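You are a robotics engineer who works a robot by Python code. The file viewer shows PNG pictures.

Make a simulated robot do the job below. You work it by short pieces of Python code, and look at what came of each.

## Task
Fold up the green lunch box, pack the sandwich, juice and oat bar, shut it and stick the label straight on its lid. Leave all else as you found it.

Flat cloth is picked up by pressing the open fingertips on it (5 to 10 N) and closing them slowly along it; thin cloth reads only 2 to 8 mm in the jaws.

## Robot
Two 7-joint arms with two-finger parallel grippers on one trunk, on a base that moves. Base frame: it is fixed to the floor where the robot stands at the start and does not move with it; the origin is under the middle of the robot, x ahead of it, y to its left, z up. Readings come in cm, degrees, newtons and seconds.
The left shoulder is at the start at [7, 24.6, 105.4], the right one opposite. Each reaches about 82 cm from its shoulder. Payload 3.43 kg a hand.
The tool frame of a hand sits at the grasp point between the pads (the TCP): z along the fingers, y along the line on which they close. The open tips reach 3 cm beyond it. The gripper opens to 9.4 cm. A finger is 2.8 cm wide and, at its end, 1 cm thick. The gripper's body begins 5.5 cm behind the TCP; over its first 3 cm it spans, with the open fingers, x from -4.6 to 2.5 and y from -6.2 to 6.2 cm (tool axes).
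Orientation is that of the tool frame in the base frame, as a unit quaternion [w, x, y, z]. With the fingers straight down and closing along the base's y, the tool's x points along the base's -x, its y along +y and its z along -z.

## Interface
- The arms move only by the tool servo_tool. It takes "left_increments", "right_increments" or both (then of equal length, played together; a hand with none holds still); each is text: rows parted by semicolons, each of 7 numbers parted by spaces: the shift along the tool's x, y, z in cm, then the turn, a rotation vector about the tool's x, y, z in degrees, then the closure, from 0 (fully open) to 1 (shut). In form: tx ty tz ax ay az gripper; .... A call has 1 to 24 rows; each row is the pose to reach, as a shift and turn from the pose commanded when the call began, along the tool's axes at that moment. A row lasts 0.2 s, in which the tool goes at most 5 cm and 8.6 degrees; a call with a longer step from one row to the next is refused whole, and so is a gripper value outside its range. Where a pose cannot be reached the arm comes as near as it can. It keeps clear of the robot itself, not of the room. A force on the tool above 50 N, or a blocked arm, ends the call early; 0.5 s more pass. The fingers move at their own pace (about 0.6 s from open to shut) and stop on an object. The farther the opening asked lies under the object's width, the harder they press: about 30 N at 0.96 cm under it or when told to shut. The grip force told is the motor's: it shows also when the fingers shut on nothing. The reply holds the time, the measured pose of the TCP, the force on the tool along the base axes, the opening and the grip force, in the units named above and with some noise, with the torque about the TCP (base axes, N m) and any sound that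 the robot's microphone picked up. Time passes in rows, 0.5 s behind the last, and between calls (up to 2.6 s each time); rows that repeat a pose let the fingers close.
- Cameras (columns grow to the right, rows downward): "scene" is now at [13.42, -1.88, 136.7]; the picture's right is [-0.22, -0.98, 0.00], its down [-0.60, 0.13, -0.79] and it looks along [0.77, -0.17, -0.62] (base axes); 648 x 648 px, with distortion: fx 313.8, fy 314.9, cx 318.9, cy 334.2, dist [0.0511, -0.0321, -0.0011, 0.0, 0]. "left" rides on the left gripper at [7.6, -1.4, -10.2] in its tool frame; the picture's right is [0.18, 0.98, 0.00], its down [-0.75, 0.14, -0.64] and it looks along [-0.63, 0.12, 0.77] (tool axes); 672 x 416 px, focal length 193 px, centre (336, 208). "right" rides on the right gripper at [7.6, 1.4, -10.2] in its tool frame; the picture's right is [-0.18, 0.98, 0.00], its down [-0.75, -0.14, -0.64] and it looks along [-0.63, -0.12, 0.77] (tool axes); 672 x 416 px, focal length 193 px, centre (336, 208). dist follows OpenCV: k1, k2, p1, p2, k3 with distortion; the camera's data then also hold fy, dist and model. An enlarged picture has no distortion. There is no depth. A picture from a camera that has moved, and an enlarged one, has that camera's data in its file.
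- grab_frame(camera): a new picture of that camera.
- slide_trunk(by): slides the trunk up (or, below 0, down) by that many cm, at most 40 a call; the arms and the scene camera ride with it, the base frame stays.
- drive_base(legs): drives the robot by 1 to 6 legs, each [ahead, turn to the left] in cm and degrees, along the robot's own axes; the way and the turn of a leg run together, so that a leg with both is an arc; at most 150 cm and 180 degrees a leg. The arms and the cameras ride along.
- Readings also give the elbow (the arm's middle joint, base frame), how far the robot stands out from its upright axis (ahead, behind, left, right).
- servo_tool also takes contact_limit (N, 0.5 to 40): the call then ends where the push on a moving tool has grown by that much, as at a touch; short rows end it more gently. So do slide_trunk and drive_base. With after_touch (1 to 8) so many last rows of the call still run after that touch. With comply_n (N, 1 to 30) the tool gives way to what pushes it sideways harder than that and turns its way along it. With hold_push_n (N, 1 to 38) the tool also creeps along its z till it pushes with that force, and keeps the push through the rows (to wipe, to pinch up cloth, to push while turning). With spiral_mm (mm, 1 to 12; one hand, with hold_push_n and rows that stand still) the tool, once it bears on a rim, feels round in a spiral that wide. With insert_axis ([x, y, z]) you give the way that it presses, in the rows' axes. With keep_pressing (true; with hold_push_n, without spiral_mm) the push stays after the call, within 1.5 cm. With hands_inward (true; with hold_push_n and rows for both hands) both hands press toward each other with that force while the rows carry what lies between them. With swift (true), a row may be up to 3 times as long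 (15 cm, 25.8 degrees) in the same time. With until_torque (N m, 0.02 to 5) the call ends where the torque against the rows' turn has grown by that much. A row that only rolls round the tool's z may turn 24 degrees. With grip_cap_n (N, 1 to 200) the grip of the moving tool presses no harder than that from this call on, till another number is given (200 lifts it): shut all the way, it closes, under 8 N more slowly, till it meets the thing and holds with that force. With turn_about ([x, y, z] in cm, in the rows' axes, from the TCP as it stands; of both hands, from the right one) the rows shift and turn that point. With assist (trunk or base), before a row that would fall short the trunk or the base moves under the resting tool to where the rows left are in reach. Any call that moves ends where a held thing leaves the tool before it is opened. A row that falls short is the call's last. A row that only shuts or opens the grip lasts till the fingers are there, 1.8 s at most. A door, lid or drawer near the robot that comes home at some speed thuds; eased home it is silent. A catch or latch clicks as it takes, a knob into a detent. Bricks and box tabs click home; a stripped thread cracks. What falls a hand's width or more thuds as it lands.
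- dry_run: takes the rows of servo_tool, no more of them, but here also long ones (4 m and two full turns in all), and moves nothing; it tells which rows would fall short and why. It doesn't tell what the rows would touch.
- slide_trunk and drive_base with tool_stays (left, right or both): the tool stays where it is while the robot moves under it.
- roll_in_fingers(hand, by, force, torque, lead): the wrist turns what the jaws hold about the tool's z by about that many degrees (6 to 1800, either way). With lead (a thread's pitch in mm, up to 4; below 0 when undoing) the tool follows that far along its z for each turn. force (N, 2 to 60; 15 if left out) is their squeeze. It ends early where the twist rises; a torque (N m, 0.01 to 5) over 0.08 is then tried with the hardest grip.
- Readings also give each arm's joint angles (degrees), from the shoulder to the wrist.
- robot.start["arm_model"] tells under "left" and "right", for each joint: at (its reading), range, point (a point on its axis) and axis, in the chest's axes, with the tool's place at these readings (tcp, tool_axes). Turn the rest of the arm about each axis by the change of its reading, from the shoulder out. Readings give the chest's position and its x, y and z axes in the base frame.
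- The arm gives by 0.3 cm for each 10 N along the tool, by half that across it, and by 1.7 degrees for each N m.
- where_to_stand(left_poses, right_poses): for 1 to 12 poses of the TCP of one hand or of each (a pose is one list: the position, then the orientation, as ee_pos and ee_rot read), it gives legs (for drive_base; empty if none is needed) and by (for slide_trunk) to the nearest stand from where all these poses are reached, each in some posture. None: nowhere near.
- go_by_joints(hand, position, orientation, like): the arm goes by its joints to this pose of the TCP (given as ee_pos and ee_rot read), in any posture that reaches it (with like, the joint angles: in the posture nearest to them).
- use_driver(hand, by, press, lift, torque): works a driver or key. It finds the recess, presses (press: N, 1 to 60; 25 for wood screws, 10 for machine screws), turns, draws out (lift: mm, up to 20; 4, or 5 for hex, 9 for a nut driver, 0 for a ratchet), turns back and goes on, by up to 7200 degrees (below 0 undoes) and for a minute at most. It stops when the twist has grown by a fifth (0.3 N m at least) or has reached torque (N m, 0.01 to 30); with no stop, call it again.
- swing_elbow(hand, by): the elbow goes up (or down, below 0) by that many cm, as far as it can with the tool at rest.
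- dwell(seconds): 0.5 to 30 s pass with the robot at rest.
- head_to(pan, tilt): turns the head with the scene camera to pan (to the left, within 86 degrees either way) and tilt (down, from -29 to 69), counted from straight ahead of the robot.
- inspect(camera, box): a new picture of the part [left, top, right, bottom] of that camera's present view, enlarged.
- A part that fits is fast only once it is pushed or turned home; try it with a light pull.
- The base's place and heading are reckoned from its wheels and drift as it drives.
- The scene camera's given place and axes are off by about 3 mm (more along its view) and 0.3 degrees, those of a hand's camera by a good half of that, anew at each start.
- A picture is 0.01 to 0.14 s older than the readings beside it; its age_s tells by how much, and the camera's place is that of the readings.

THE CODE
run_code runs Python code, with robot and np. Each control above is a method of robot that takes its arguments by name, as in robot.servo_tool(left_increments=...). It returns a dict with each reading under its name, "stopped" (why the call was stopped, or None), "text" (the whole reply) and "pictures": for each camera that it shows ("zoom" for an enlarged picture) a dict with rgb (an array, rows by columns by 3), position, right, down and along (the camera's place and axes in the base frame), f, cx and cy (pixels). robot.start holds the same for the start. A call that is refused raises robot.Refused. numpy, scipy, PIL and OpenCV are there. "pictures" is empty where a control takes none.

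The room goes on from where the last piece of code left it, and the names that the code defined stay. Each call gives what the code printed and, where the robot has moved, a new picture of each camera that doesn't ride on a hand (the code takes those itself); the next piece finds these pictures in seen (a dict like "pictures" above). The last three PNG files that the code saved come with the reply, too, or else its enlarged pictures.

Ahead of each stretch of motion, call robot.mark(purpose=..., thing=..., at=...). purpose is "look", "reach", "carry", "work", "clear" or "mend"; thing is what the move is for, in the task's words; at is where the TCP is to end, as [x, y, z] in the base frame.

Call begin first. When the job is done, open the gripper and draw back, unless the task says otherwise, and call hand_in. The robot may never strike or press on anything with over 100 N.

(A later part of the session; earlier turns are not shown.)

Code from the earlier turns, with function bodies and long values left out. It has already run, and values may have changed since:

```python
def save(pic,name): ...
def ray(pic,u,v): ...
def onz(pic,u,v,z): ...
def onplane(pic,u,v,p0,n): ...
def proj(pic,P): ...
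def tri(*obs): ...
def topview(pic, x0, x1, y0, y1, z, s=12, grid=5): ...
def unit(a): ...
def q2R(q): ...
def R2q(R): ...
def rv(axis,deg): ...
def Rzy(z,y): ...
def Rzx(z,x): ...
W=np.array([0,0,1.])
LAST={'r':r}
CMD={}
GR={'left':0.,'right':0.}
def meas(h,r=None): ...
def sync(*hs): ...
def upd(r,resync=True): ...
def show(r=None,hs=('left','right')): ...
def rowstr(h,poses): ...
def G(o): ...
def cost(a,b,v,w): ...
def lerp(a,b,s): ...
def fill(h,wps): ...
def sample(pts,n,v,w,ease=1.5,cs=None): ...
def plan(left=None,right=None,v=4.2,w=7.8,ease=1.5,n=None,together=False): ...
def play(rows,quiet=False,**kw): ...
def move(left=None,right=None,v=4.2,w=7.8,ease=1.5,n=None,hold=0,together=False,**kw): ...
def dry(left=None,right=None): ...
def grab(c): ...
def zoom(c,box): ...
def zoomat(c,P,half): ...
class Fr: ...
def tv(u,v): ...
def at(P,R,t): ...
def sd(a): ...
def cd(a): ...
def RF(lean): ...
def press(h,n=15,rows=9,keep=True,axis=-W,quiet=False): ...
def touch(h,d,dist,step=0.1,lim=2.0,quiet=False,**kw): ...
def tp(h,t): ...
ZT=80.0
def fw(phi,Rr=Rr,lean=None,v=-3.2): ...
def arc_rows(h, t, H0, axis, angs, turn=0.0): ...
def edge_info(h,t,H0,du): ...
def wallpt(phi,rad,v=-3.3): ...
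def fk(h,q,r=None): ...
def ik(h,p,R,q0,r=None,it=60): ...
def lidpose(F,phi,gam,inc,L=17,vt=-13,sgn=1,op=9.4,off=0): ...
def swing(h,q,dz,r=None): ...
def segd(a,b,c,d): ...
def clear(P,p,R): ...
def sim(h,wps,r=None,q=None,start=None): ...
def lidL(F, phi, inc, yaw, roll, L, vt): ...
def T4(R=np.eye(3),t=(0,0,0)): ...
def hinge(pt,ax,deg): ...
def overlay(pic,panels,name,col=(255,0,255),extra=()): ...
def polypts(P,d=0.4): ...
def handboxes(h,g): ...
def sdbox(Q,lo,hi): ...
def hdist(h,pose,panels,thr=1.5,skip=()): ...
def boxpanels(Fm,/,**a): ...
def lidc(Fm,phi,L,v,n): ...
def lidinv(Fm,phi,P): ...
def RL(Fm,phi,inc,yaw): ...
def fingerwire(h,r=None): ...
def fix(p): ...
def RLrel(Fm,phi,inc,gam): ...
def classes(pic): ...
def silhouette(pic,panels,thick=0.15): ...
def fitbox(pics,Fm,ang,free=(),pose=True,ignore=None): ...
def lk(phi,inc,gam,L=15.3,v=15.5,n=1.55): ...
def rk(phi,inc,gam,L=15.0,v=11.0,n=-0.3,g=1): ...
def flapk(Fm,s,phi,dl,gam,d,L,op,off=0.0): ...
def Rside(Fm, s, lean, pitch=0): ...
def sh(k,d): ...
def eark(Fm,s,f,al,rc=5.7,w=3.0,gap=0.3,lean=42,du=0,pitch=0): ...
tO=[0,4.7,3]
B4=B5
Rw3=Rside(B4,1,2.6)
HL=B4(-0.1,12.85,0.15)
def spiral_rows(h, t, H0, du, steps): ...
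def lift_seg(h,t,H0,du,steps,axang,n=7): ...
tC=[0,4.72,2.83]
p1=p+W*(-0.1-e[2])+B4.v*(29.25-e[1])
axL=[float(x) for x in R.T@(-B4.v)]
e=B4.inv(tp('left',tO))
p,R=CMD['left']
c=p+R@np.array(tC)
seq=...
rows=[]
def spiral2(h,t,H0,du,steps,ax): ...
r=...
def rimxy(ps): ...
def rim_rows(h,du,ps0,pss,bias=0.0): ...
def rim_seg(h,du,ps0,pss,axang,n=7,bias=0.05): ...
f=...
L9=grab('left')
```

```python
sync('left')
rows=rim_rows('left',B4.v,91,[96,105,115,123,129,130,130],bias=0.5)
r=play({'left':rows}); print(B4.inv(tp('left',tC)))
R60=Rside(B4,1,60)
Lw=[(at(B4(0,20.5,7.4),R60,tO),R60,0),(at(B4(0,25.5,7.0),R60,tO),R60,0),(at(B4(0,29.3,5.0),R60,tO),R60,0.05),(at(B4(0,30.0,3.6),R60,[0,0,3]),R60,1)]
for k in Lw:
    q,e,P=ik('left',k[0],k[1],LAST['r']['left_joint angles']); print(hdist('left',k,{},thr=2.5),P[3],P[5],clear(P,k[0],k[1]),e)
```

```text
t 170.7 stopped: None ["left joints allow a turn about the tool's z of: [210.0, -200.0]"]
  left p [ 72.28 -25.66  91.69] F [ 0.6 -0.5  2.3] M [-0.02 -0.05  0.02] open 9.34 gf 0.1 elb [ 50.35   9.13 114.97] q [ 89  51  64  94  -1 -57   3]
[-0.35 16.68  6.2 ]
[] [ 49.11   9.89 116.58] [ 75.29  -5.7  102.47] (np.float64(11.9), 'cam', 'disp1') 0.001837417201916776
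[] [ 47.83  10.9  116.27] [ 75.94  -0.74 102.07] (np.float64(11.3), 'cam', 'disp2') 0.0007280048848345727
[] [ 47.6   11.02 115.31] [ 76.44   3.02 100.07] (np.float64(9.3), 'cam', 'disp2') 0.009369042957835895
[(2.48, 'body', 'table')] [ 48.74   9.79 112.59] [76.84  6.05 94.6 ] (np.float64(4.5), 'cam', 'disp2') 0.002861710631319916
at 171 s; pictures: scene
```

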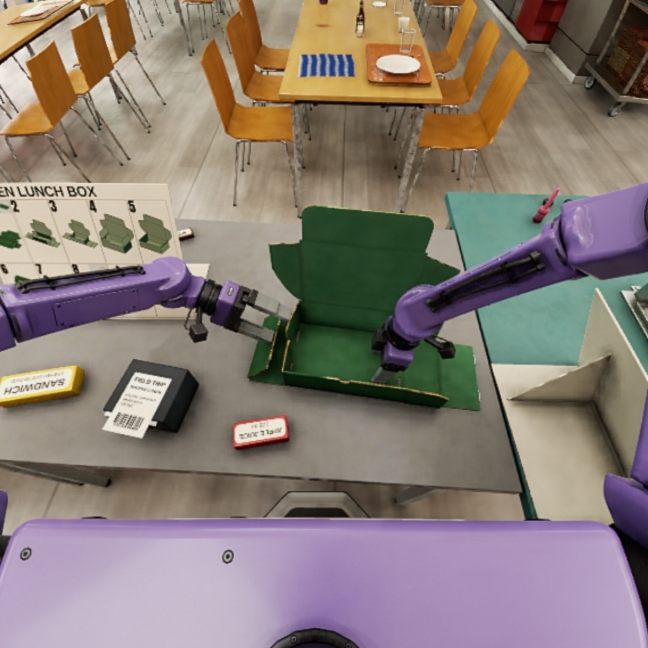

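```python
sync('left'); R55=Rside(B4,1,52)
Lw=[(at(B4(0,20.5,7.3),R60,tO),R60,0),(at(B4(0,25.0,6.6),R55,tO),R55,0),(at(B4(0,29.0,4.6),R55,tO),R55,0)]
robot.mark(purpose='reach',thing='green lunch box: left side wall',at=list(Lw[-1][0]))
r=move(left=Lw,v=2.6,hold=1)
Z9=fix(zoomat('scene',B4(0,16,5),100)); L9=grab('left')
B5,a5=fitbox([Z9],B4,dict(F=91,B=86,fL=-17,eBL=82,eFL=85,wL=0,iL=50),free=('iL',))
pn=boxpanels(B5,**a5); overlay(Z9,pn,'a.png'); overlay(L9,pn,'b.png')
```

```text
t 172.5 stopped: None ["left joints allow a turn about the tool's z of: [200.0, -200.0]"]
  left p [ 74.15 -14.44  90.05] F [-1.2 -0.3  0.4] M [-0.02  0.    0.01] open 9.38 gf 0.1 elb [ 48.44  11.03 116.91] q [ 95  56  58  86  -6 -70   7]
fit [ 70.34 -42.72] -7.19 {'F': 91.0, 'B': 86.0, 'fL': -17.0, 'eBL': 82.0, 'eFL': 85.0, 'wL': 0.0, 'iL': 77.3} 2692 11519
at 173 s; pictures: scene, a.png, b.png
```

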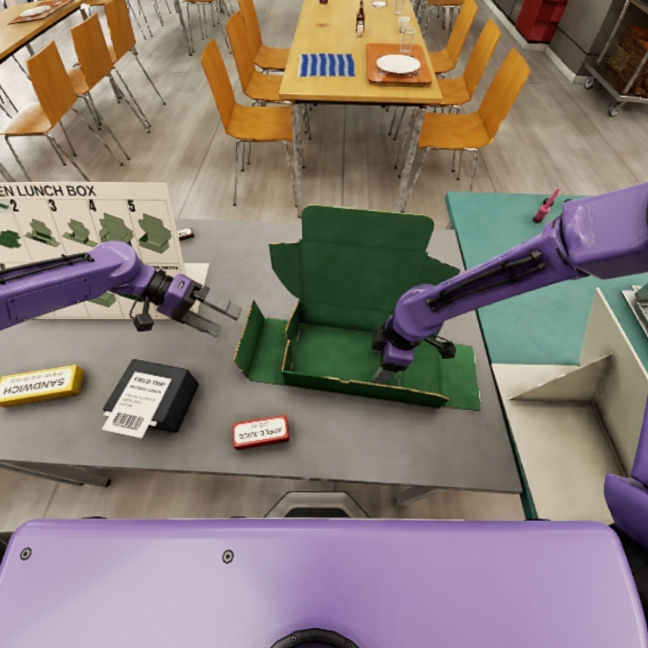

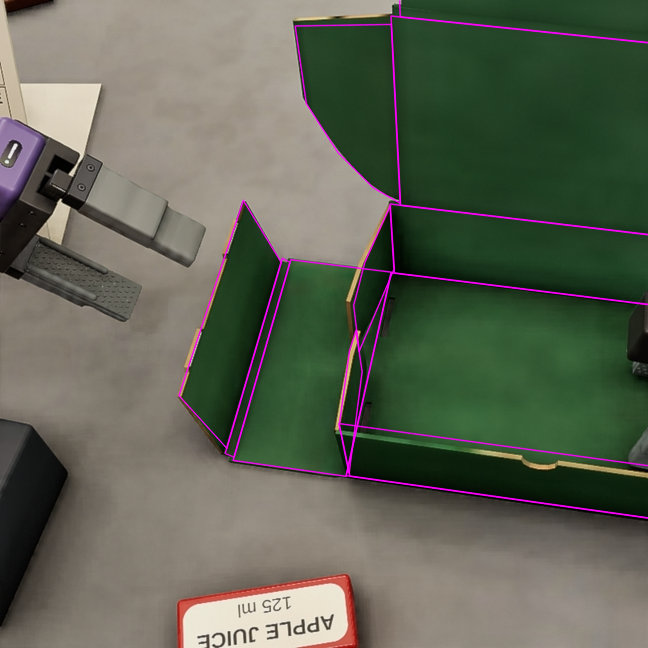

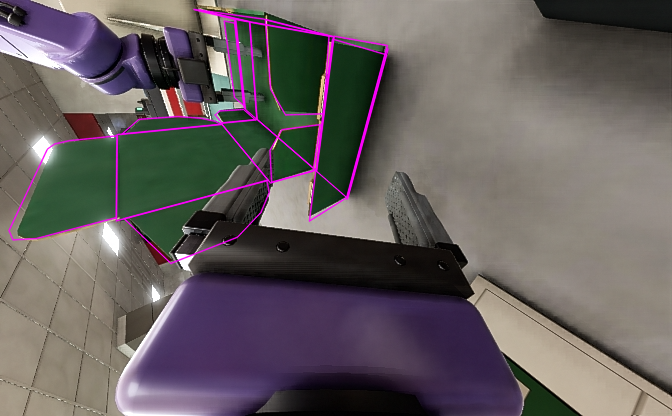

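```python
B4=B5; sync('left')
def wingk(Fm,s,th,chi,r_=3.6,op=0,off=0):
    e=lambda a:Fm.d(0,s*cd(a),sd(a))
    P=Fm(0,12.85*s,0.15)+7.95*e(th)+0.7*e((th+chi)/2)+r_*e(chi)+off*e(chi+90); R_=Rzx(-e(chi),-Fm.u)
    return (at(P,R_,[0,0,3]),R_,G(op))
Lw=[wingk(B4,1,0,58,9.2,8.0,off=0.3),wingk(B4,1,0,73,7.0,5.5),wingk(B4,1,0,77,3.6,3.0)]
pn=boxpanels(B4,F=91,B=86,fL=-17,eBL=82,eFL=85,iL=77); k0=(*CMD['left'],0)
for a,b in zip([k0]+Lw,Lw): print([hdist('left',lerp(a,b,s),pn,thr=0.9) for s in (0.25,0.5,0.75,1)])
lift=[wingk(B4,1,th,77+0.38*th) for th in (4,12,22,34,46,58,70,80,86)]
q_=sim('left',Lw+lift[-1:]); print(meas('right')[0],fk('right',LAST['r']['right_joint angles'])[2][5])
r=press('right',27,rows=3,quiet=True)
robot.mark(purpose='reach',thing='green lunch box: left inner flap',at=list(Lw[-1][0]))
r=move(left=Lw,v=2.6,quiet=True)
r=play({'left':[(Lw[-1][0],Lw[-1][1],1)]},grip_cap_n=20)
save(grab('left'),'a.png')
```

```text
[[], [], [], []]
[[], [], [], []]
[[], [], [], []]
left p [ 73.79 -15.32  90.99] err 0.00 q [110  53  48  96 -27 -62  26] elb [ 48.79   9.87 121.49] wr [ 75.05  -5.33 107.11] (np.float64(10.8), 'cam', 'disp2')
left p [ 73.38 -18.63  90.13] err 0.00 q [117  40  42 101 -40 -57  43] elb [ 51.89   5.49 125.32] wr [ 74.07 -13.12 108.3 ] (np.float64(13.3), 'cam', 'disp1')
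left p [ 73.19 -20.07  87.02] err 0.00 q [114  34  40 100 -45 -52  47] elb [ 53.86   2.97 125.01] wr [ 73.72 -15.83 105.53] (np.float64(12.5), 'cam', 'disp1')
left p [ 71.73 -31.72  94.99] err 0.00 q [127  -5  41  91 -30 -78  80] elb [ 54.63 -16.18 132.45] wr [ 70.91 -38.07 112.88] (np.float64(15.4), 'cam', 'disp1')
[ 68.37 -50.37  83.5 ] [ 68.15 -53.48 102.22]
t 177.0 stopped: None ["left joints allow a turn about the tool's z of: [240.0, -190.0]"]
  left p [ 73.35 -20.1   87.26] F [ 1.6  0.2 -0.6] M [0.07 0.14 0.01] open 0.69 gf 23.6 elb [ 53.95   3.17 124.76] q [113  35  41  99 -45 -53  47]
at 177 s; pictures: scene, a.png
```

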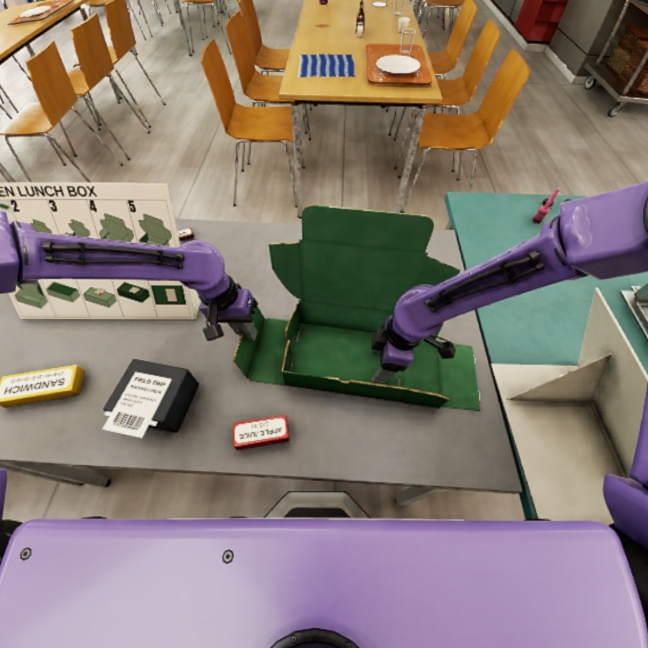

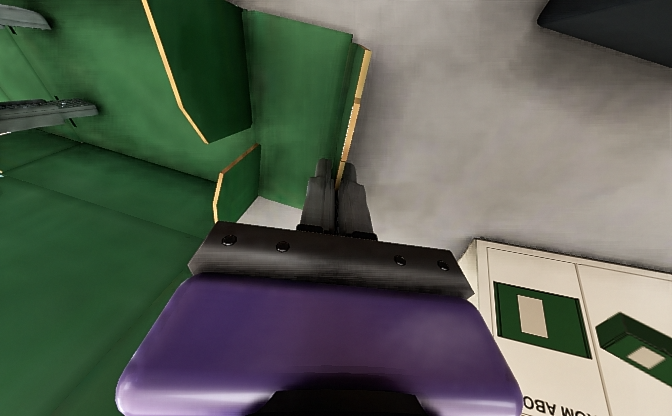

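```python
robot.mark(purpose='work',thing='green lunch box: fold up the left side wall',at=list(lift[-1][0]))
r=move(left=lift[:5],v=1.5,w=5,hold=0); show(r,('right',))
Z9=fix(zoomat('scene',B4(0,12,5),100)); overlay(Z9,boxpanels(B4,F=91,B=86,fL=-17,eBL=86,eFL=88,wL=46,iL=48),'a.png')
if np.linalg.norm(r['left_force'])<12:
    r=move(left=lift[5:],v=1.5,w=5,hold=1); show(r,('right',))
Z9=fix(zoomat('scene',B4(0,12,5),100)); L9=grab('left'); R9=grab('right')
pn=boxpanels(B4,F=91,B=88,fL=-17,eBL=90,eFL=90,wL=86,iL=24); overlay(Z9,pn,'b.png'); overlay(L9,pn,'c.png')
```

```text
t 179.0 stopped: None ["left joints allow a turn about the tool's z of: [270.0, -140.0]"]
  left p [ 72.82 -24.69  93.07] F [-0.3  1.5 -2.2] M [ 0.06  0.05 -0.03] open 0.64 gf 23.7 elb [ 54.97  -5.46 131.35] q [125  16  39 100 -40 -65  67]
t 179.0 stopped: None ["left joints allow a turn about the tool's z of: [270.0, -140.0]"]
  right p [ 68.36 -50.32  83.49] F [-0.2 -6.4 27. ] M [-0.51 -0.49 -0.13] open 5.99 gf 0.0 elb [ 56.87 -67.2  130.2 ] q [124  15  21 111 -42 -25 -30]
t 180.9 stopped: None ["left joints allow a turn about the tool's z of: [300.0, -60.0]"]
  left p [ 71.97 -31.6   94.99] F [-0.8  2.9 -0.1] M [0.19 0.2  0.23] open 0.69 gf 23.9 elb [ 55.28 -16.02 132.17] q [127  -5  41  90 -30 -79  79]
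t 180.9 stopped: None ["left joints allow a turn about the tool's z of: [300.0, -60.0]"]
  right p [ 68.36 -50.31  83.49] F [-0.3 -7.6 26.4] M [-0.54 -0.5  -0.13] open 5.99 gf 0.0 elb [ 56.87 -67.2  130.2 ] q [124  15  21 111 -42 -25 -30]
at 181 s; pictures: scene, a.png, b.png, c.png
```

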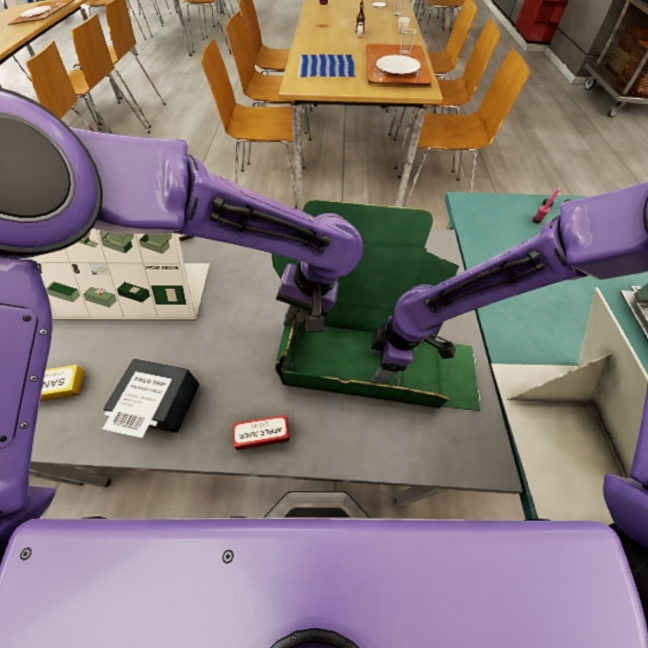

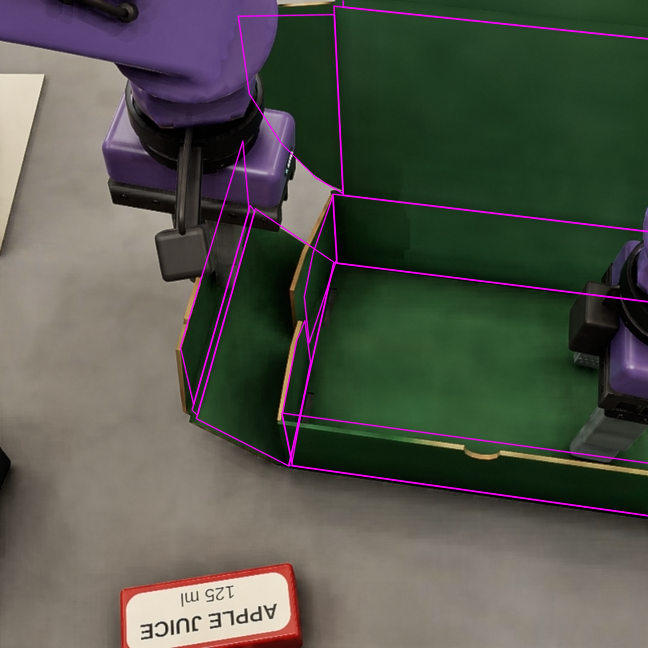

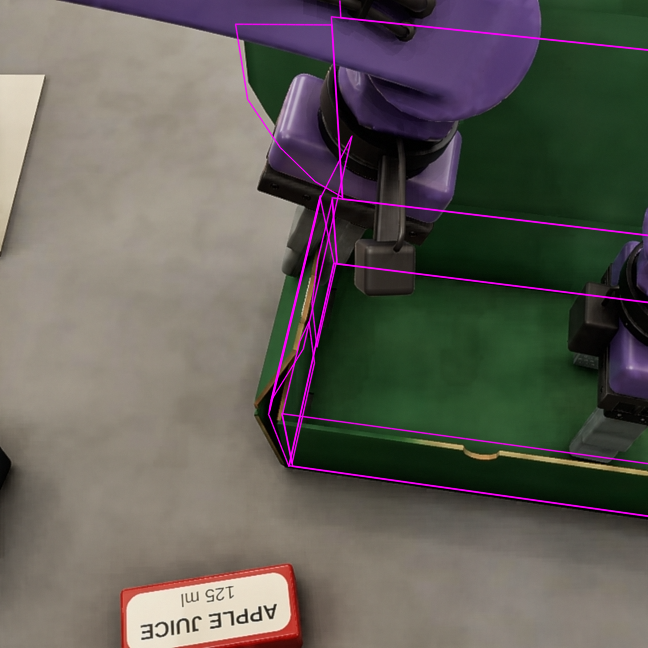

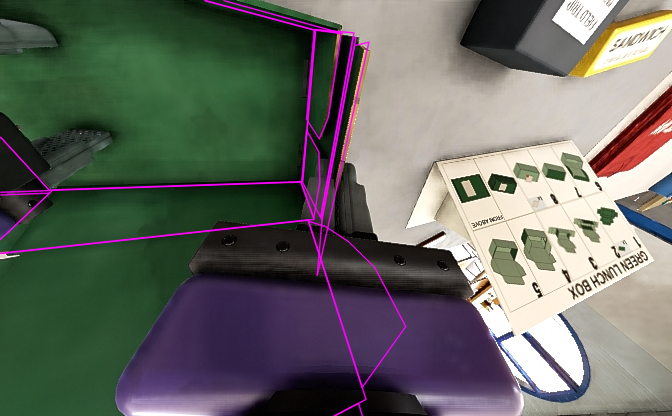

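```python
save(zoom('left',[250,0,420,240]),'a.png')
Zs=fix(zoomat('scene',B4(0,12,6),55)); save(Zs,'b.png')
Z9=fix(zoomat('scene',B4(3,0,10),170)); B5,a5=fitbox(Z9,B4,dict(F=90,B=82,fL=-17,eBL=90,eFL=90,wL=82,iL=28),free=('B',)); overlay(Z9,boxpanels(B5,**a5),'c.png')
```

```text
fit [ 70.36 -42.62] -7.56 {'F': 90.0, 'B': 81.0, 'fL': -17.0, 'eBL': 90.0, 'eFL': 90.0, 'wL': 82.0, 'iL': 28.0} 4732 5538
at 181 s; pictures: a.png, b.png, c.png
```

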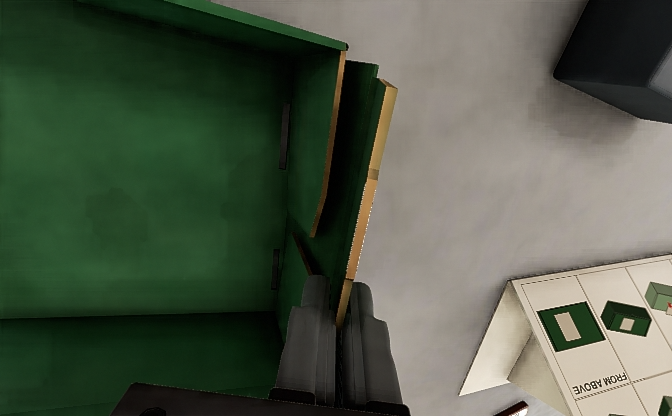

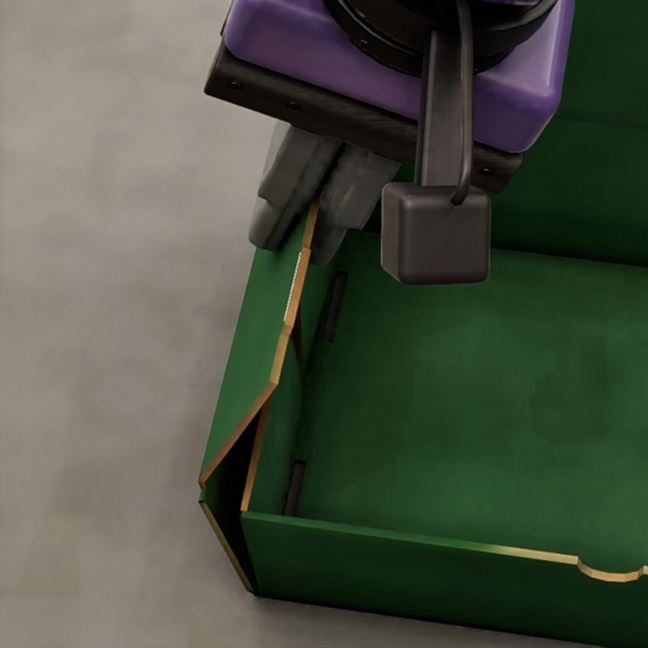

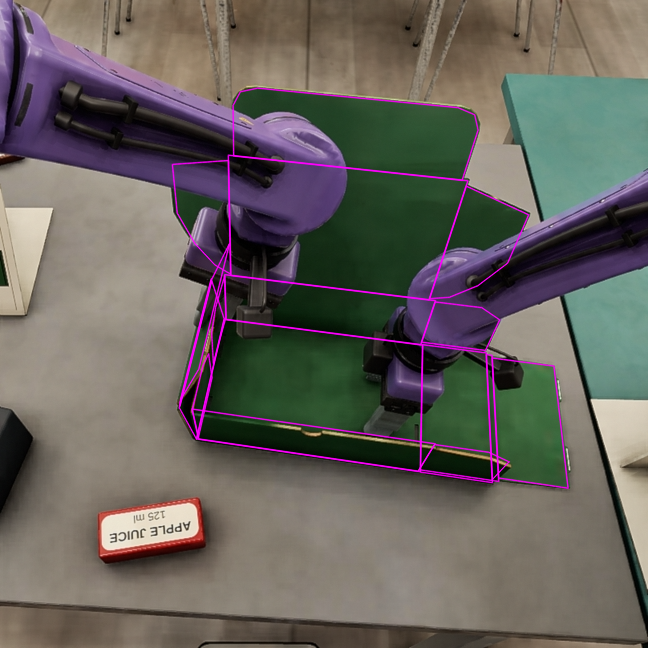

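```python
B4=Fr(70.35,-42.66,-7.4,ZT)
def rollk(Fm,s,v,w,lean,op):
    # (v,w): the outer finger's pad corner
    R_=Rside(Fm,s,lean); return (at(Fm(0,s*v,w),R_,[0,s*op/2,3]),R_,G(op))
Lw=[wingk(B4,1,72,112,3.6,1.6),wingk(B4,1,56,113,4.0,3.0),wingk(B4,1,45,110,6.0,5),rollk(B4,1,21.5,13.0,5,8.5),rollk(B4,1,23.5,9.8,35,9.4),rollk(B4,1,23.2,7.4,58,9.4)]
pn=boxpanels(B4,F=91,B=84,fL=-17,eBL=84,eFL=86,wL=42,iL=72)
for a,b in zip(Lw[2:],Lw[3:]): print([hdist('left',lerp(a,b,s),pn,thr=0.9) for s in (0,0.25,0.5,0.75,1)])
q_=sim('left',Lw)
```

```text
[[], [], [], [], []]
[[], [], [], [], []]
[[], [], [], [], []]
left p [ 72.   -29.96  94.53] err 0.00 q [127  -5  40  92 -32 -79  80] elb [ 54.65 -15.82 132.36] wr [ 71.07 -37.02 112.14] (np.float64(27.0), 'hand', 'disp1')
left p [ 72.23 -28.15  93.88] err 0.00 q [127  -3  38  93 -34 -78  79] elb [ 54.77 -15.11 132.32] wr [ 71.27 -35.52 111.37] (np.float64(25.3), 'hand', 'disp1')
left p [ 72.35 -27.24  94.91] err 0.00 q [129   1  39  95 -35 -76  77] elb [ 54.45 -13.08 133.06] wr [ 71.5  -33.69 112.76] (np.float64(25.0), 'hand', 'disp1')
left p [ 72.61 -25.28  96.36] err 0.00 q [127  24  43 102 -36 -65  61] elb [ 53.19  -1.66 131.39] wr [ 72.81 -23.64 115.29] (np.float64(23.2), 'hand', 'disp1')
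left p [ 73.1  -21.47  94.95] err 0.00 q [112  49  52 100 -26 -60  33] elb [ 49.87   8.51 122.9 ] wr [ 74.5  -10.66 110.52] (np.float64(17.3), 'cam', 'disp1')
left p [ 73.34 -19.6   92.98] err 0.00 q [ 93  56  63  92  -4 -66   9] elb [ 48.25  10.76 116.55] wr [ 75.42  -3.62 103.04] (np.float64(11.9), 'cam', 'disp1')
at 181 s; pictures: none, as the robot has not moved
```

```python
Lw[3]=rollk(B4,1,21.5,14.0,5,8.5); Lw[4]=rollk(B4,1,23.8,10.5,35,9.4)
robot.mark(purpose='reach',thing='green lunch box: left side wall',at=list(Lw[-1][0]))
r=move(left=Lw,v=2.4,w=8,hold=1,grip_cap_n=200)
Z9=fix(zoomat('scene',B4(0,14,6),90)); L9=grab('left')
B5,a5=fitbox([Z9],B4,dict(F=91,B=84,fL=-17,eBL=84,eFL=86,wL=42,iL=70),free=('wL','iL','B'),pose=False)
pn=boxpanels(B5,**a5); overlay(Z9,pn,'a.png'); overlay(L9,pn,'b.png')
```

```text
t 184.4 stopped: None ["left joints allow a turn about the tool's z of: [200.0, -200.0]"]
  left p [ 73.66 -19.59  93.03] F [ 0.   0.3 -0.2] M [-0.06  0.    0.01] open 9.36 gf 0.0 elb [ 48.55  10.57 116.91] q [ 94  56  62  91  -3 -66   8]
fit [ 70.35 -42.66] -7.4 {'F': 91.0, 'B': 82.0, 'fL': -17.0, 'eBL': 84.0, 'eFL': 86.0, 'wL': 43.4, 'iL': 62.1} 1553 3118
at 184 s; pictures: scene, a.png, b.png
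```

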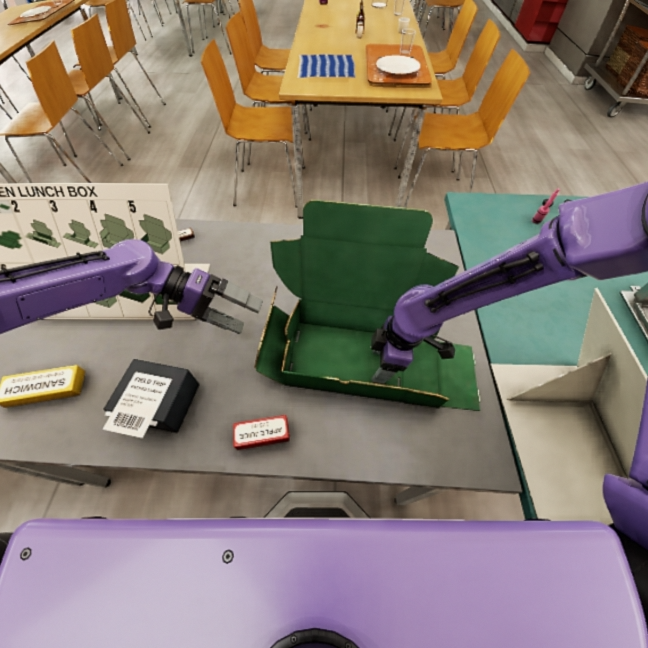

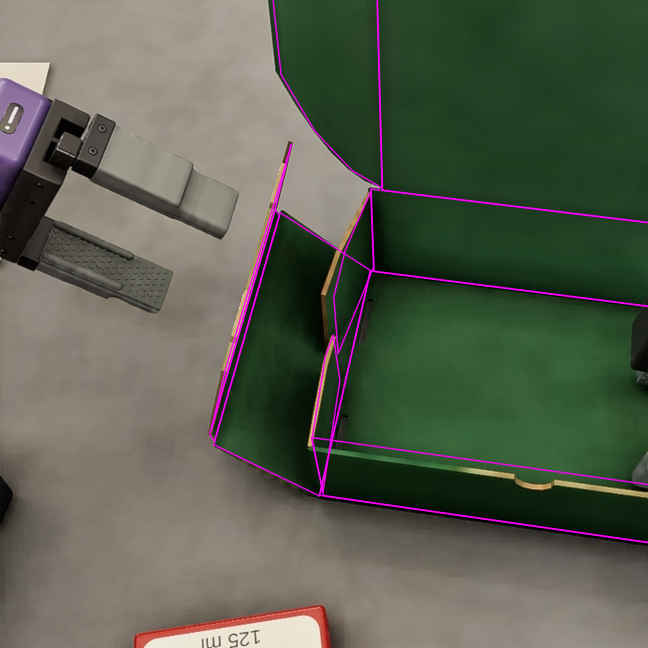

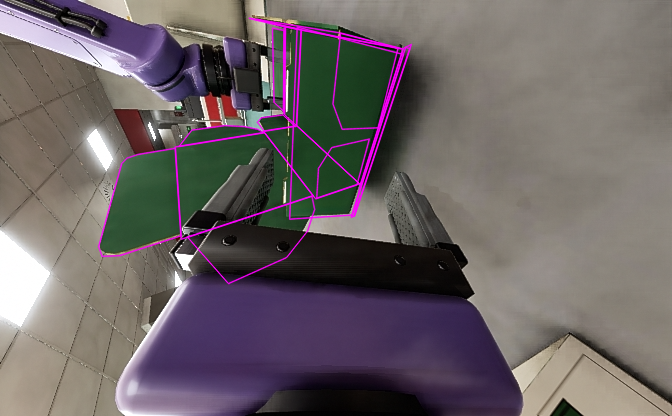

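```python
def wallc(th,rho=7.0): return (12.85+rho*cd(th)+0.35*sd(th),0.15+rho*sd(th)-0.35*cd(th))
sync('left')
UP=[(43,62),(55,62),(67,60),(79,54),(89,47)]
up=[rollk(B4,1,*wallc(th),ln,9.4) for th,ln in UP]
for k,(th,ln) in zip(up,UP): print(th,hdist('left',k,boxpanels(B4,F=91,B=82,fL=-17,eBL=88,eFL=88,wL=th,iL=62),thr=1.2))
app=rollk(B4,1,20.4,5.4,62,9.4)
print(hdist('left',app,boxpanels(B4,wL=43,iL=62),thr=1.5))
q_=sim('left',[app]+up)
robot.mark(purpose='work',thing='green lunch box: roll the left side wall over the ears',at=list(B4(0,12.5,6.2)))
r=move(left=[app]+up,v=1.6,w=6,hold=1)
Z9=fix(zoomat('scene',B4(0,10,6),70)); L9=grab('left')
pn=boxpanels(B4,F=91,B=82,fL=-17,eBL=90,eFL=90,wL=89,iL=62); overlay(Z9,pn,'a.png'); overlay(L9,pn,'b.png'); save(Z9,'c.png')
```

```text
43 [(0.39, 'f+', 'wL'), (0.58, 'f+', 'rL'), (0.96, 'f-', 'iL'), (1.07, 'k-', 'iL'), (1.09, 'f+', 'iL')]
55 [(0.4, 'f+', 'wL'), (0.51, 'f-', 'iL'), (0.74, 'f+', 'rL')]
67 [(0.4, 'f+', 'wL'), (0.58, 'f-', 'iL'), (0.85, 'f+', 'rL')]
79 [(0.4, 'f+', 'wL'), (0.9, 'f+', 'rL')]
89 [(0.4, 'f+', 'wL'), (0.45, 'f+', 'eBL'), (0.6, 'f+', 'eFL'), (0.93, 'f+', 'rL')]
[(0.57, 'f-', 'iL')]
left p [ 73.03 -21.99  90.96] err 0.00 q [ 89  53  64  90   0 -63   3] elb [ 49.4    9.78 115.15] wr [75.19 -5.35 99.88] (np.float64(9.7), 'cam', 'disp1')
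left p [ 72.75 -24.16  90.23] err 0.00 q [ 88  51  64  91  -1 -59   2] elb [ 50.23   9.01 114.79] wr [74.91 -7.53 99.14] (np.float64(9.7), 'cam', 'disp1')
left p [ 72.62 -25.21  91.24] err 0.00 q [ 89  51  64  93  -2 -58   3] elb [ 50.4    8.89 115.26] wr [ 74.78  -8.57 100.16] (np.float64(11.0), 'cam', 'disp1')
left p [ 72.43 -26.64  92.03] err 0.00 q [ 92  49  63  95  -4 -55   6] elb [ 50.89   8.47 116.18] wr [ 74.55 -10.32 101.53] (np.float64(12.7), 'cam', 'disp1')
left p [ 72.18 -28.58  92.52] err 0.00 q [ 97  46  59  98 -11 -50  12] elb [ 52.01   7.27 118.27] wr [ 74.15 -13.34 103.69] (np.float64(15.3), 'cam', 'disp1')
left p [ 71.94 -30.45  92.63] err 0.00 q [104  41  54 100 -16 -45  20] elb [ 53.37   5.25 120.84] wr [ 73.72 -16.67 105.58] (np.float64(16.5), 'cam', 'disp1')
t 186.9 stopped: None ["left joints allow a turn about the tool's z of: [220.0, -200.0]"]
  left p [ 71.81 -30.18  92.57] F [0.6 1.5 0.1] M [0.1  0.03 0.03] open 9.36 gf 0.0 elb [ 53.4    5.47 120.78] q [104  41  54 100 -16 -46  20]
at 187 s; pictures: scene, a.png, b.png, c.png
```

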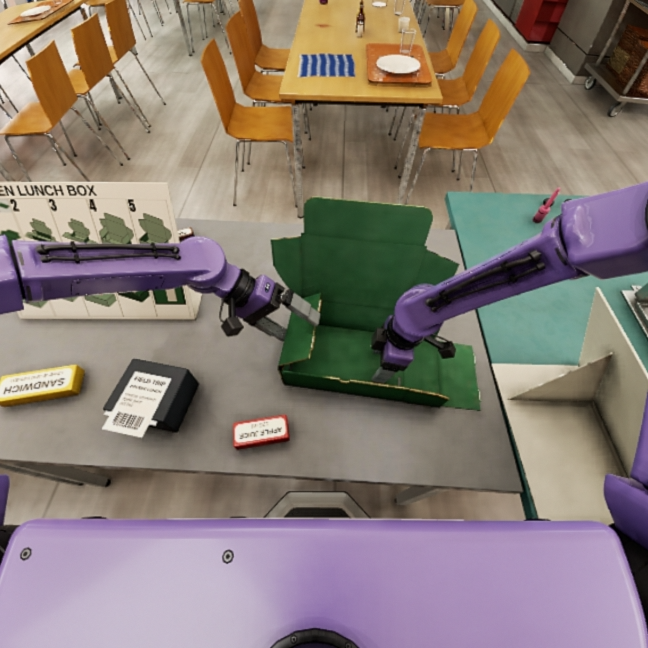

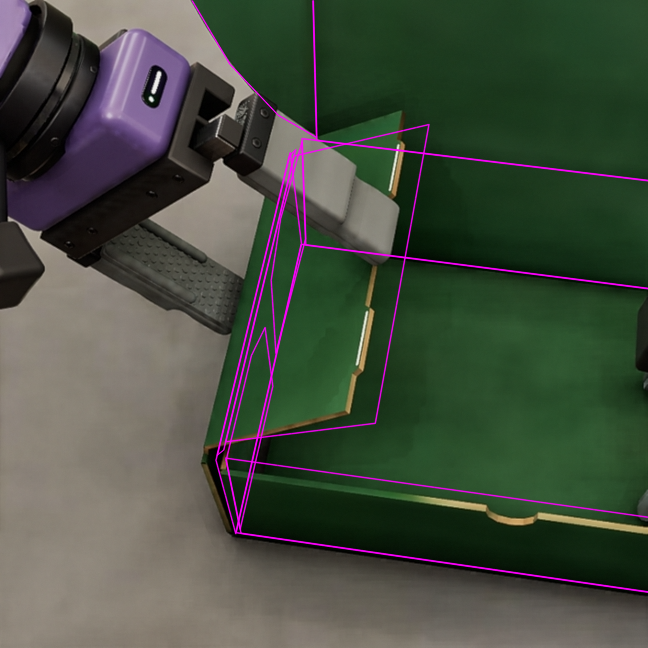

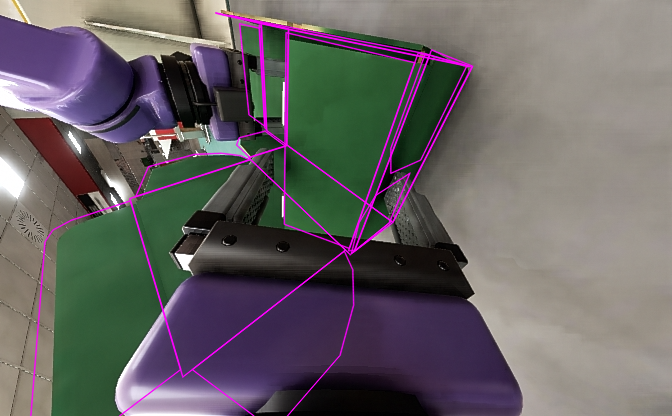

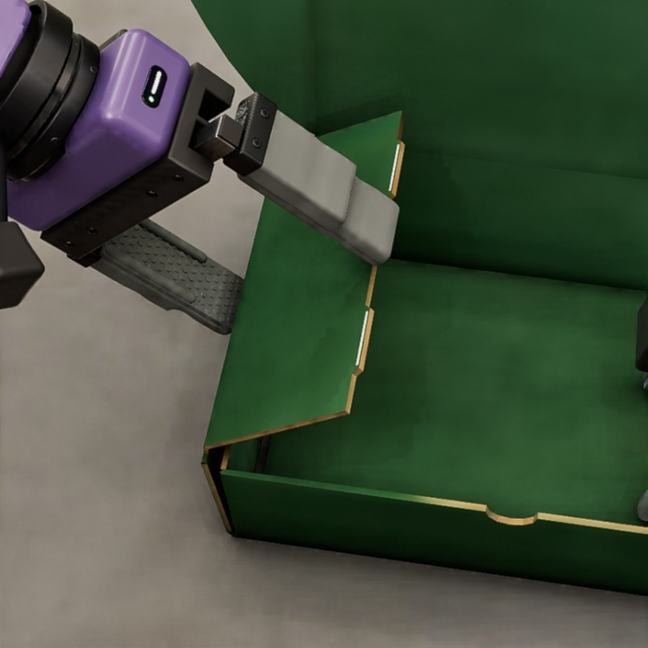

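```python
def rollkeys(Fm,s,chis,vt=13.2,r_=5.0):
    out=[]
    for chi in chis:
        e=lambda a:np.array([cd(a),sd(a)])
        c=np.array([12.85,8.1])+0.7*e((90+chi)/2)+r_*e(chi)+0.35*e(chi-90)
        wt=min(7.0,c[1]); ln=np.degrees(np.arctan2(c[1]-wt,vt-c[0])); op=np.hypot(c[1]-wt,vt-c[0])
        out.append((rollk(Fm,s,vt,wt,ln,op),chi,round(ln,1),round(op,2)))
    return out
sync('left'); print(B4.inv(tp('left',tO)))
RK=rollkeys(B4,1,[147,156,165,174,183,192,201,210,219])
print([x[1:] for x in RK])
ops=[7.0,6.6,6.25,6.25,5.9,5.9,5.9,5.55,5.2]
rows=[rollk(B4,1,13.3,7.05,46,8.4)]+[rollk(B4,1,13.2,B4.inv(k[0]+k[1]@np.array([0,op/2,3]))[2],ln,o2) for (k,chi,ln,op),o2 in zip(RK,ops)]
rows+= [rows[-1]]*2
r=play({'left':rows}); show(r,('right',))
Z9=fix(zoomat('scene',B4(0,10,6),70)); L9=grab('left')
pn=boxpanels(B4,F=91,B=88,fL=-17,eBL=90,eFL=90,wL=89,iL=129); overlay(Z9,pn,'a.png'); overlay(L9,pn,'b.png'); save(Z9,'c.png')
```

```text
[-0.13 13.6   7.09]
[(147, np.float64(45.3), np.float64(6.66)), (156, np.float64(38.1), np.float64(6.55)), (165, np.float64(30.8), np.float64(6.42)), (174, np.float64(23.4), np.float64(6.27)), (183, np.float64(15.9), np.float64(6.1)), (192, np.float64(8.2), np.float64(5.92)), (201, np.float64(0.3), np.float64(5.72)), (210, np.float64(0.0), np.float64(5.46)), (219, np.float64(0.0), np.float64(5.09))]
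t 189.5 stopped: None ["left joints allow a turn about the tool's z of: [260.0, -90.0]"]
  left p [ 71.75 -32.25  88.98] F [-0.6  1.5  6.3] M [-0.08  0.    0.01] open 5.19 gf 0.3 elb [ 56.1  -13.74 130.75] q [124  -1  34  94 -29 -50  59]
t 189.5 stopped: None ["left joints allow a turn about the tool's z of: [260.0, -90.0]"]
  right p [ 68.4  -50.23  83.37] F [ 0.6 -5.5 26.1] M [-0.48 -0.52 -0.14] open 5.99 gf 0.1 elb [ 56.75 -67.38 130.36] q [124  15  21 111 -42 -25 -30]
at 189 s; pictures: scene, a.png, b.png, c.png
```

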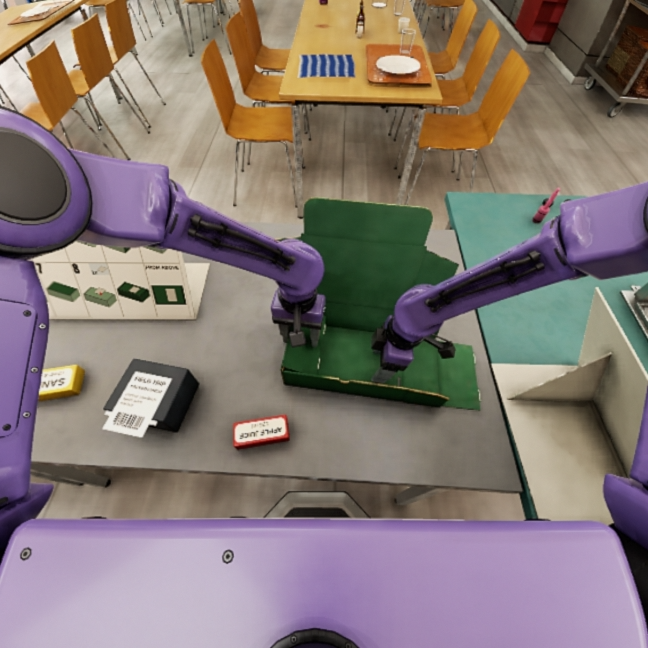

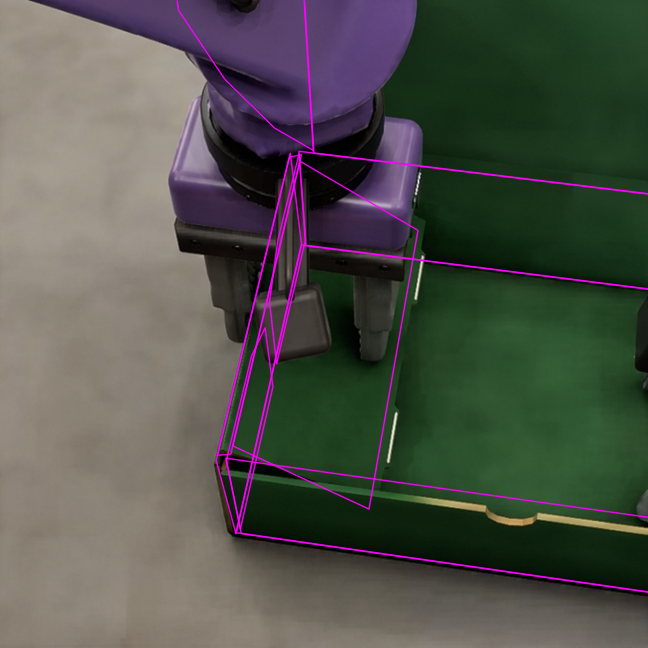

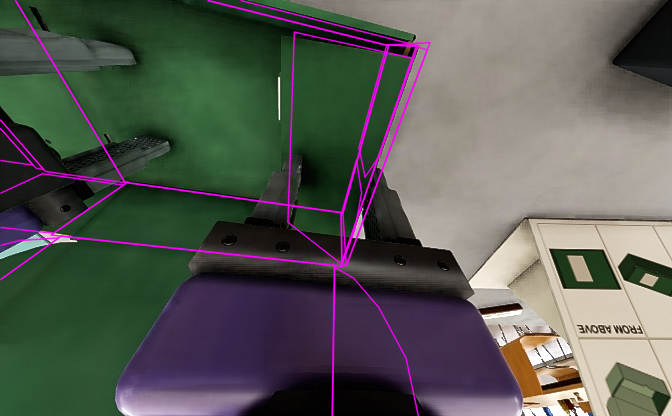

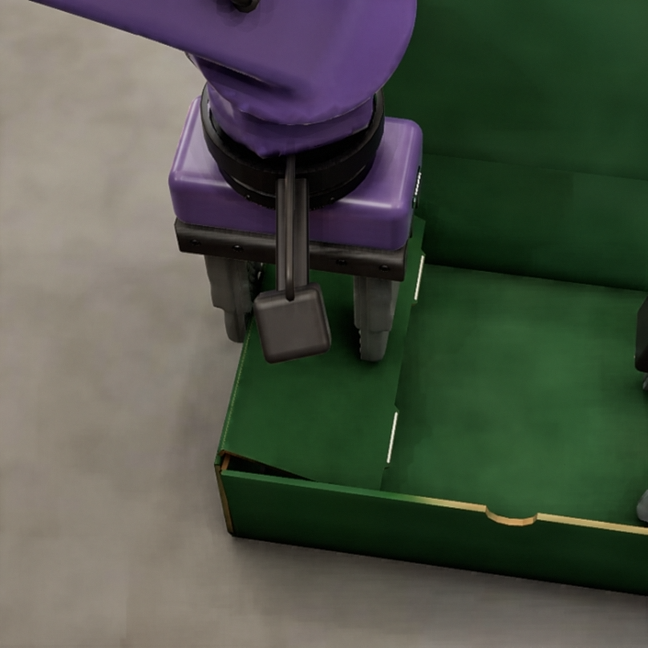

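```python
rows=[rollk(B4,1,13.2,w_,0,o_) for w_,o_ in [(5.0,4.8),(4.5,4.3),(4.1,3.8),(3.75,3.2),(3.5,2.6),(3.4,2.2),(3.4,2.2),(3.4,2.2)]]
r=play({'left':rows}); 
Z9=fix(zoomat('scene',B4(0,10,6),70)); L9=grab('left'); save(Z9,'a.png'); save(L9,'b.png')
```

```text
!! off left 2.07 1.2
t 191.4 stopped: None ["left joints allow a turn about the tool's z of: [260.0, -100.0]"]
  left p [ 71.77 -31.41  88.32] F [-3.7 -5.6 43.4] M [-0.3   0.11  0.15] open 3.96 gf 26.3 elb [ 56.32 -12.97 130.23] q [123   1  33  95 -30 -48  58]
at 191 s; pictures: scene, a.png, b.png
```

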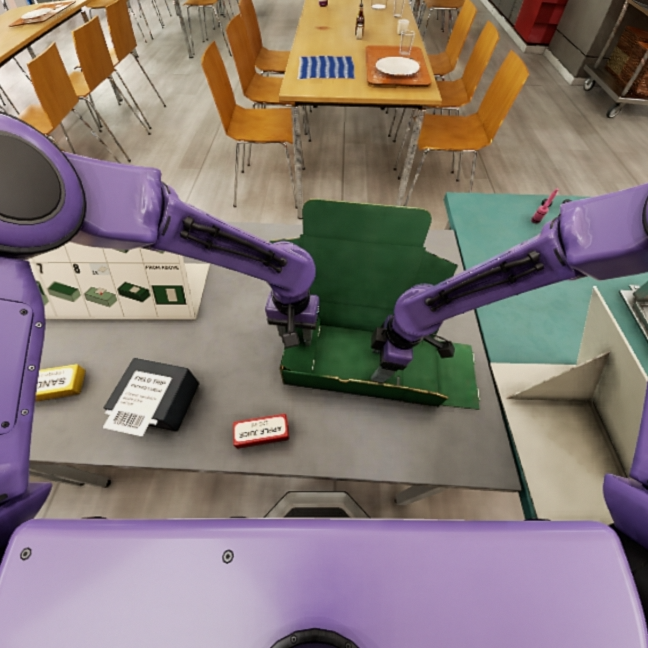

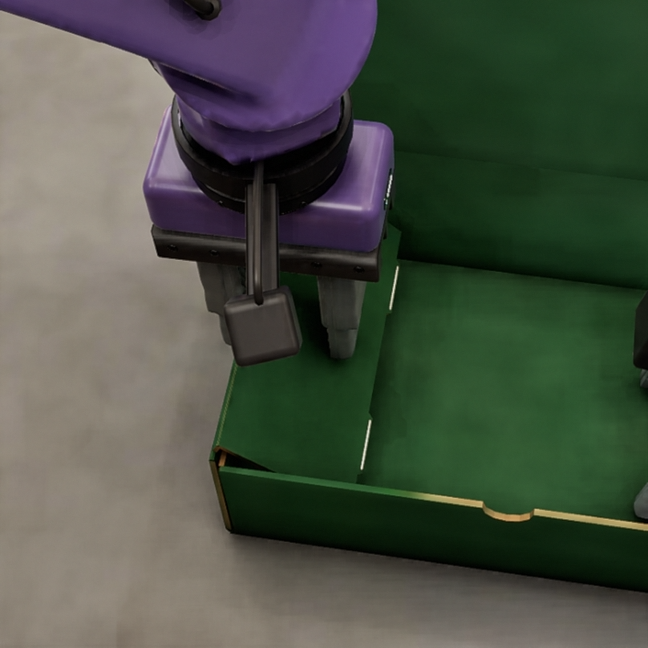

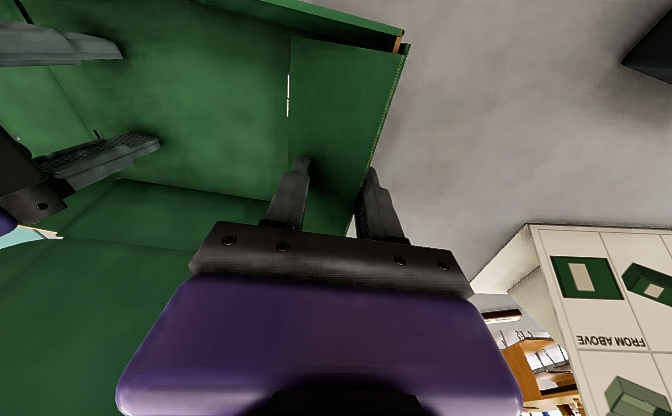

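```python
robot.mark(purpose='mend',thing='green lunch box: left side wall',at=list(rollk(B4,1,13.4,6.2,0,5.4)[0]))
r=play({'left':[rollk(B4,1,13.4,w_,0,o_) for w_,o_ in [(4.4,3.8),(5.4,4.8),(6.1,5.4),(6.1,5.4)]]}); show(r,('right',))
Zs=fix(zoomat('scene',B4(-7.5,12,7.5),22)); save(Zs,'a.png')
Lz=zoom('left',[330,10,450,84]); save(Lz,'b.png')
Lz2=zoom('left',[280,150,420,237]); save(Lz2,'c.png')
```

```text
t 193.1 stopped: None ["left joints allow a turn about the tool's z of: [260.0, -90.0]"]
  left p [ 71.69 -32.11  89.16] F [-0.1  1.6 -0.3] M [0.   0.02 0.03] open 5.39 gf 0.3 elb [ 56.03 -13.7  131.44] q [124  -1  34  95 -28 -50  59]
t 193.1 stopped: None ["left joints allow a turn about the tool's z of: [260.0, -90.0]"]
  right p [ 68.41 -50.22  83.48] F [ 0.7 -3.2 27.8] M [-0.46 -0.52 -0.14] open 5.99 gf 0.1 elb [ 56.76 -67.45 130.55] q [124  15  21 111 -42 -25 -30]
at 193 s; pictures: scene, a.png, b.png, c.png
```

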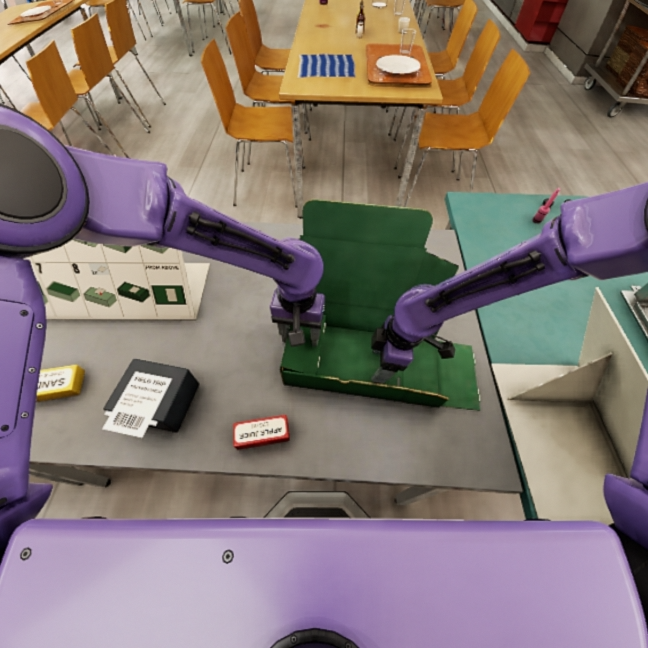

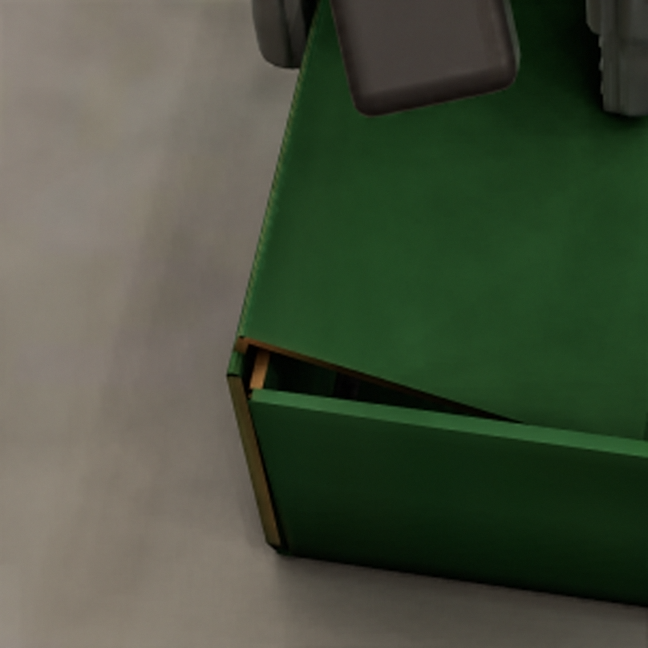

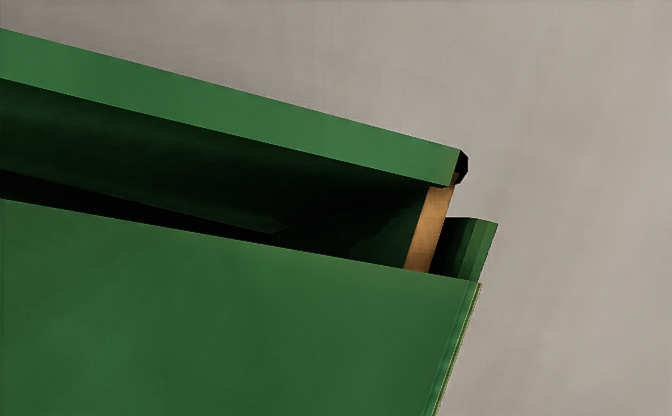

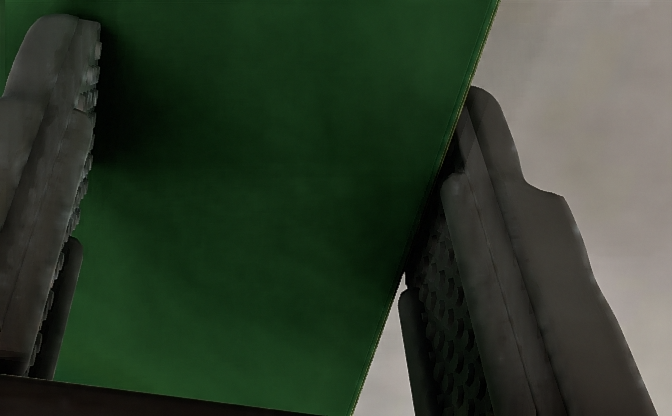

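```python
for n_,o in dict(flapcorner=((Zs,241,339),(Lz,480,283)),walltop=((Zs,229,375),(Lz,497,224)),ear_root_out=((Zs,262,390),(Lz,453,186)),fw_in=((Zs,254,390),(Lz,450,186)),fw_out=((Zs,251,403),(Lz,460,150))).items():
    P,e=tri(*o); print(n_,B4.inv(P),e)
for n_,q_,u_ in [('flap corner',(241,339),-7.9),('flap pt',(520,420),-7.9),('wall top out',(228,375),-8.35),('wall bottom',(270,545),-8.35),('fw top L',(253,392),-8.6),('ear top',(263,350),-7.3)]:
    print(n_,B4.inv(onplane(Zs,*q_,B4(u_,0,0),B4.u)))
Zb=fix(zoomat('scene',B4(8,12,8),30)); save(Zb,'a.png')
R9=grab('right'); save(R9,'b.png')
```

```text
flapcorner [-8.05 13.02  7.96] [0.12, 0.12]
walltop [-8.48 13.21  7.32] [0.13, 0.13]
ear_root_out [-8.66 12.64  7.35] [0.05, 0.05]
fw_in [-8.65 12.72  7.24] [0.13, 0.13]
fw_out [-8.89 12.72  7.2 ] [0.13, 0.13]
flap corner [-7.9  13.19  7.73]
flap pt [-7.9   8.23  5.98]
wall top out [-8.35 13.39  7.13]
wall bottom [-8.35 13.37 -0.47]
fw top L [-8.6  12.88  7.11]
ear top [-7.3  13.08  6.12]
at 193 s; pictures: a.png, b.png
```

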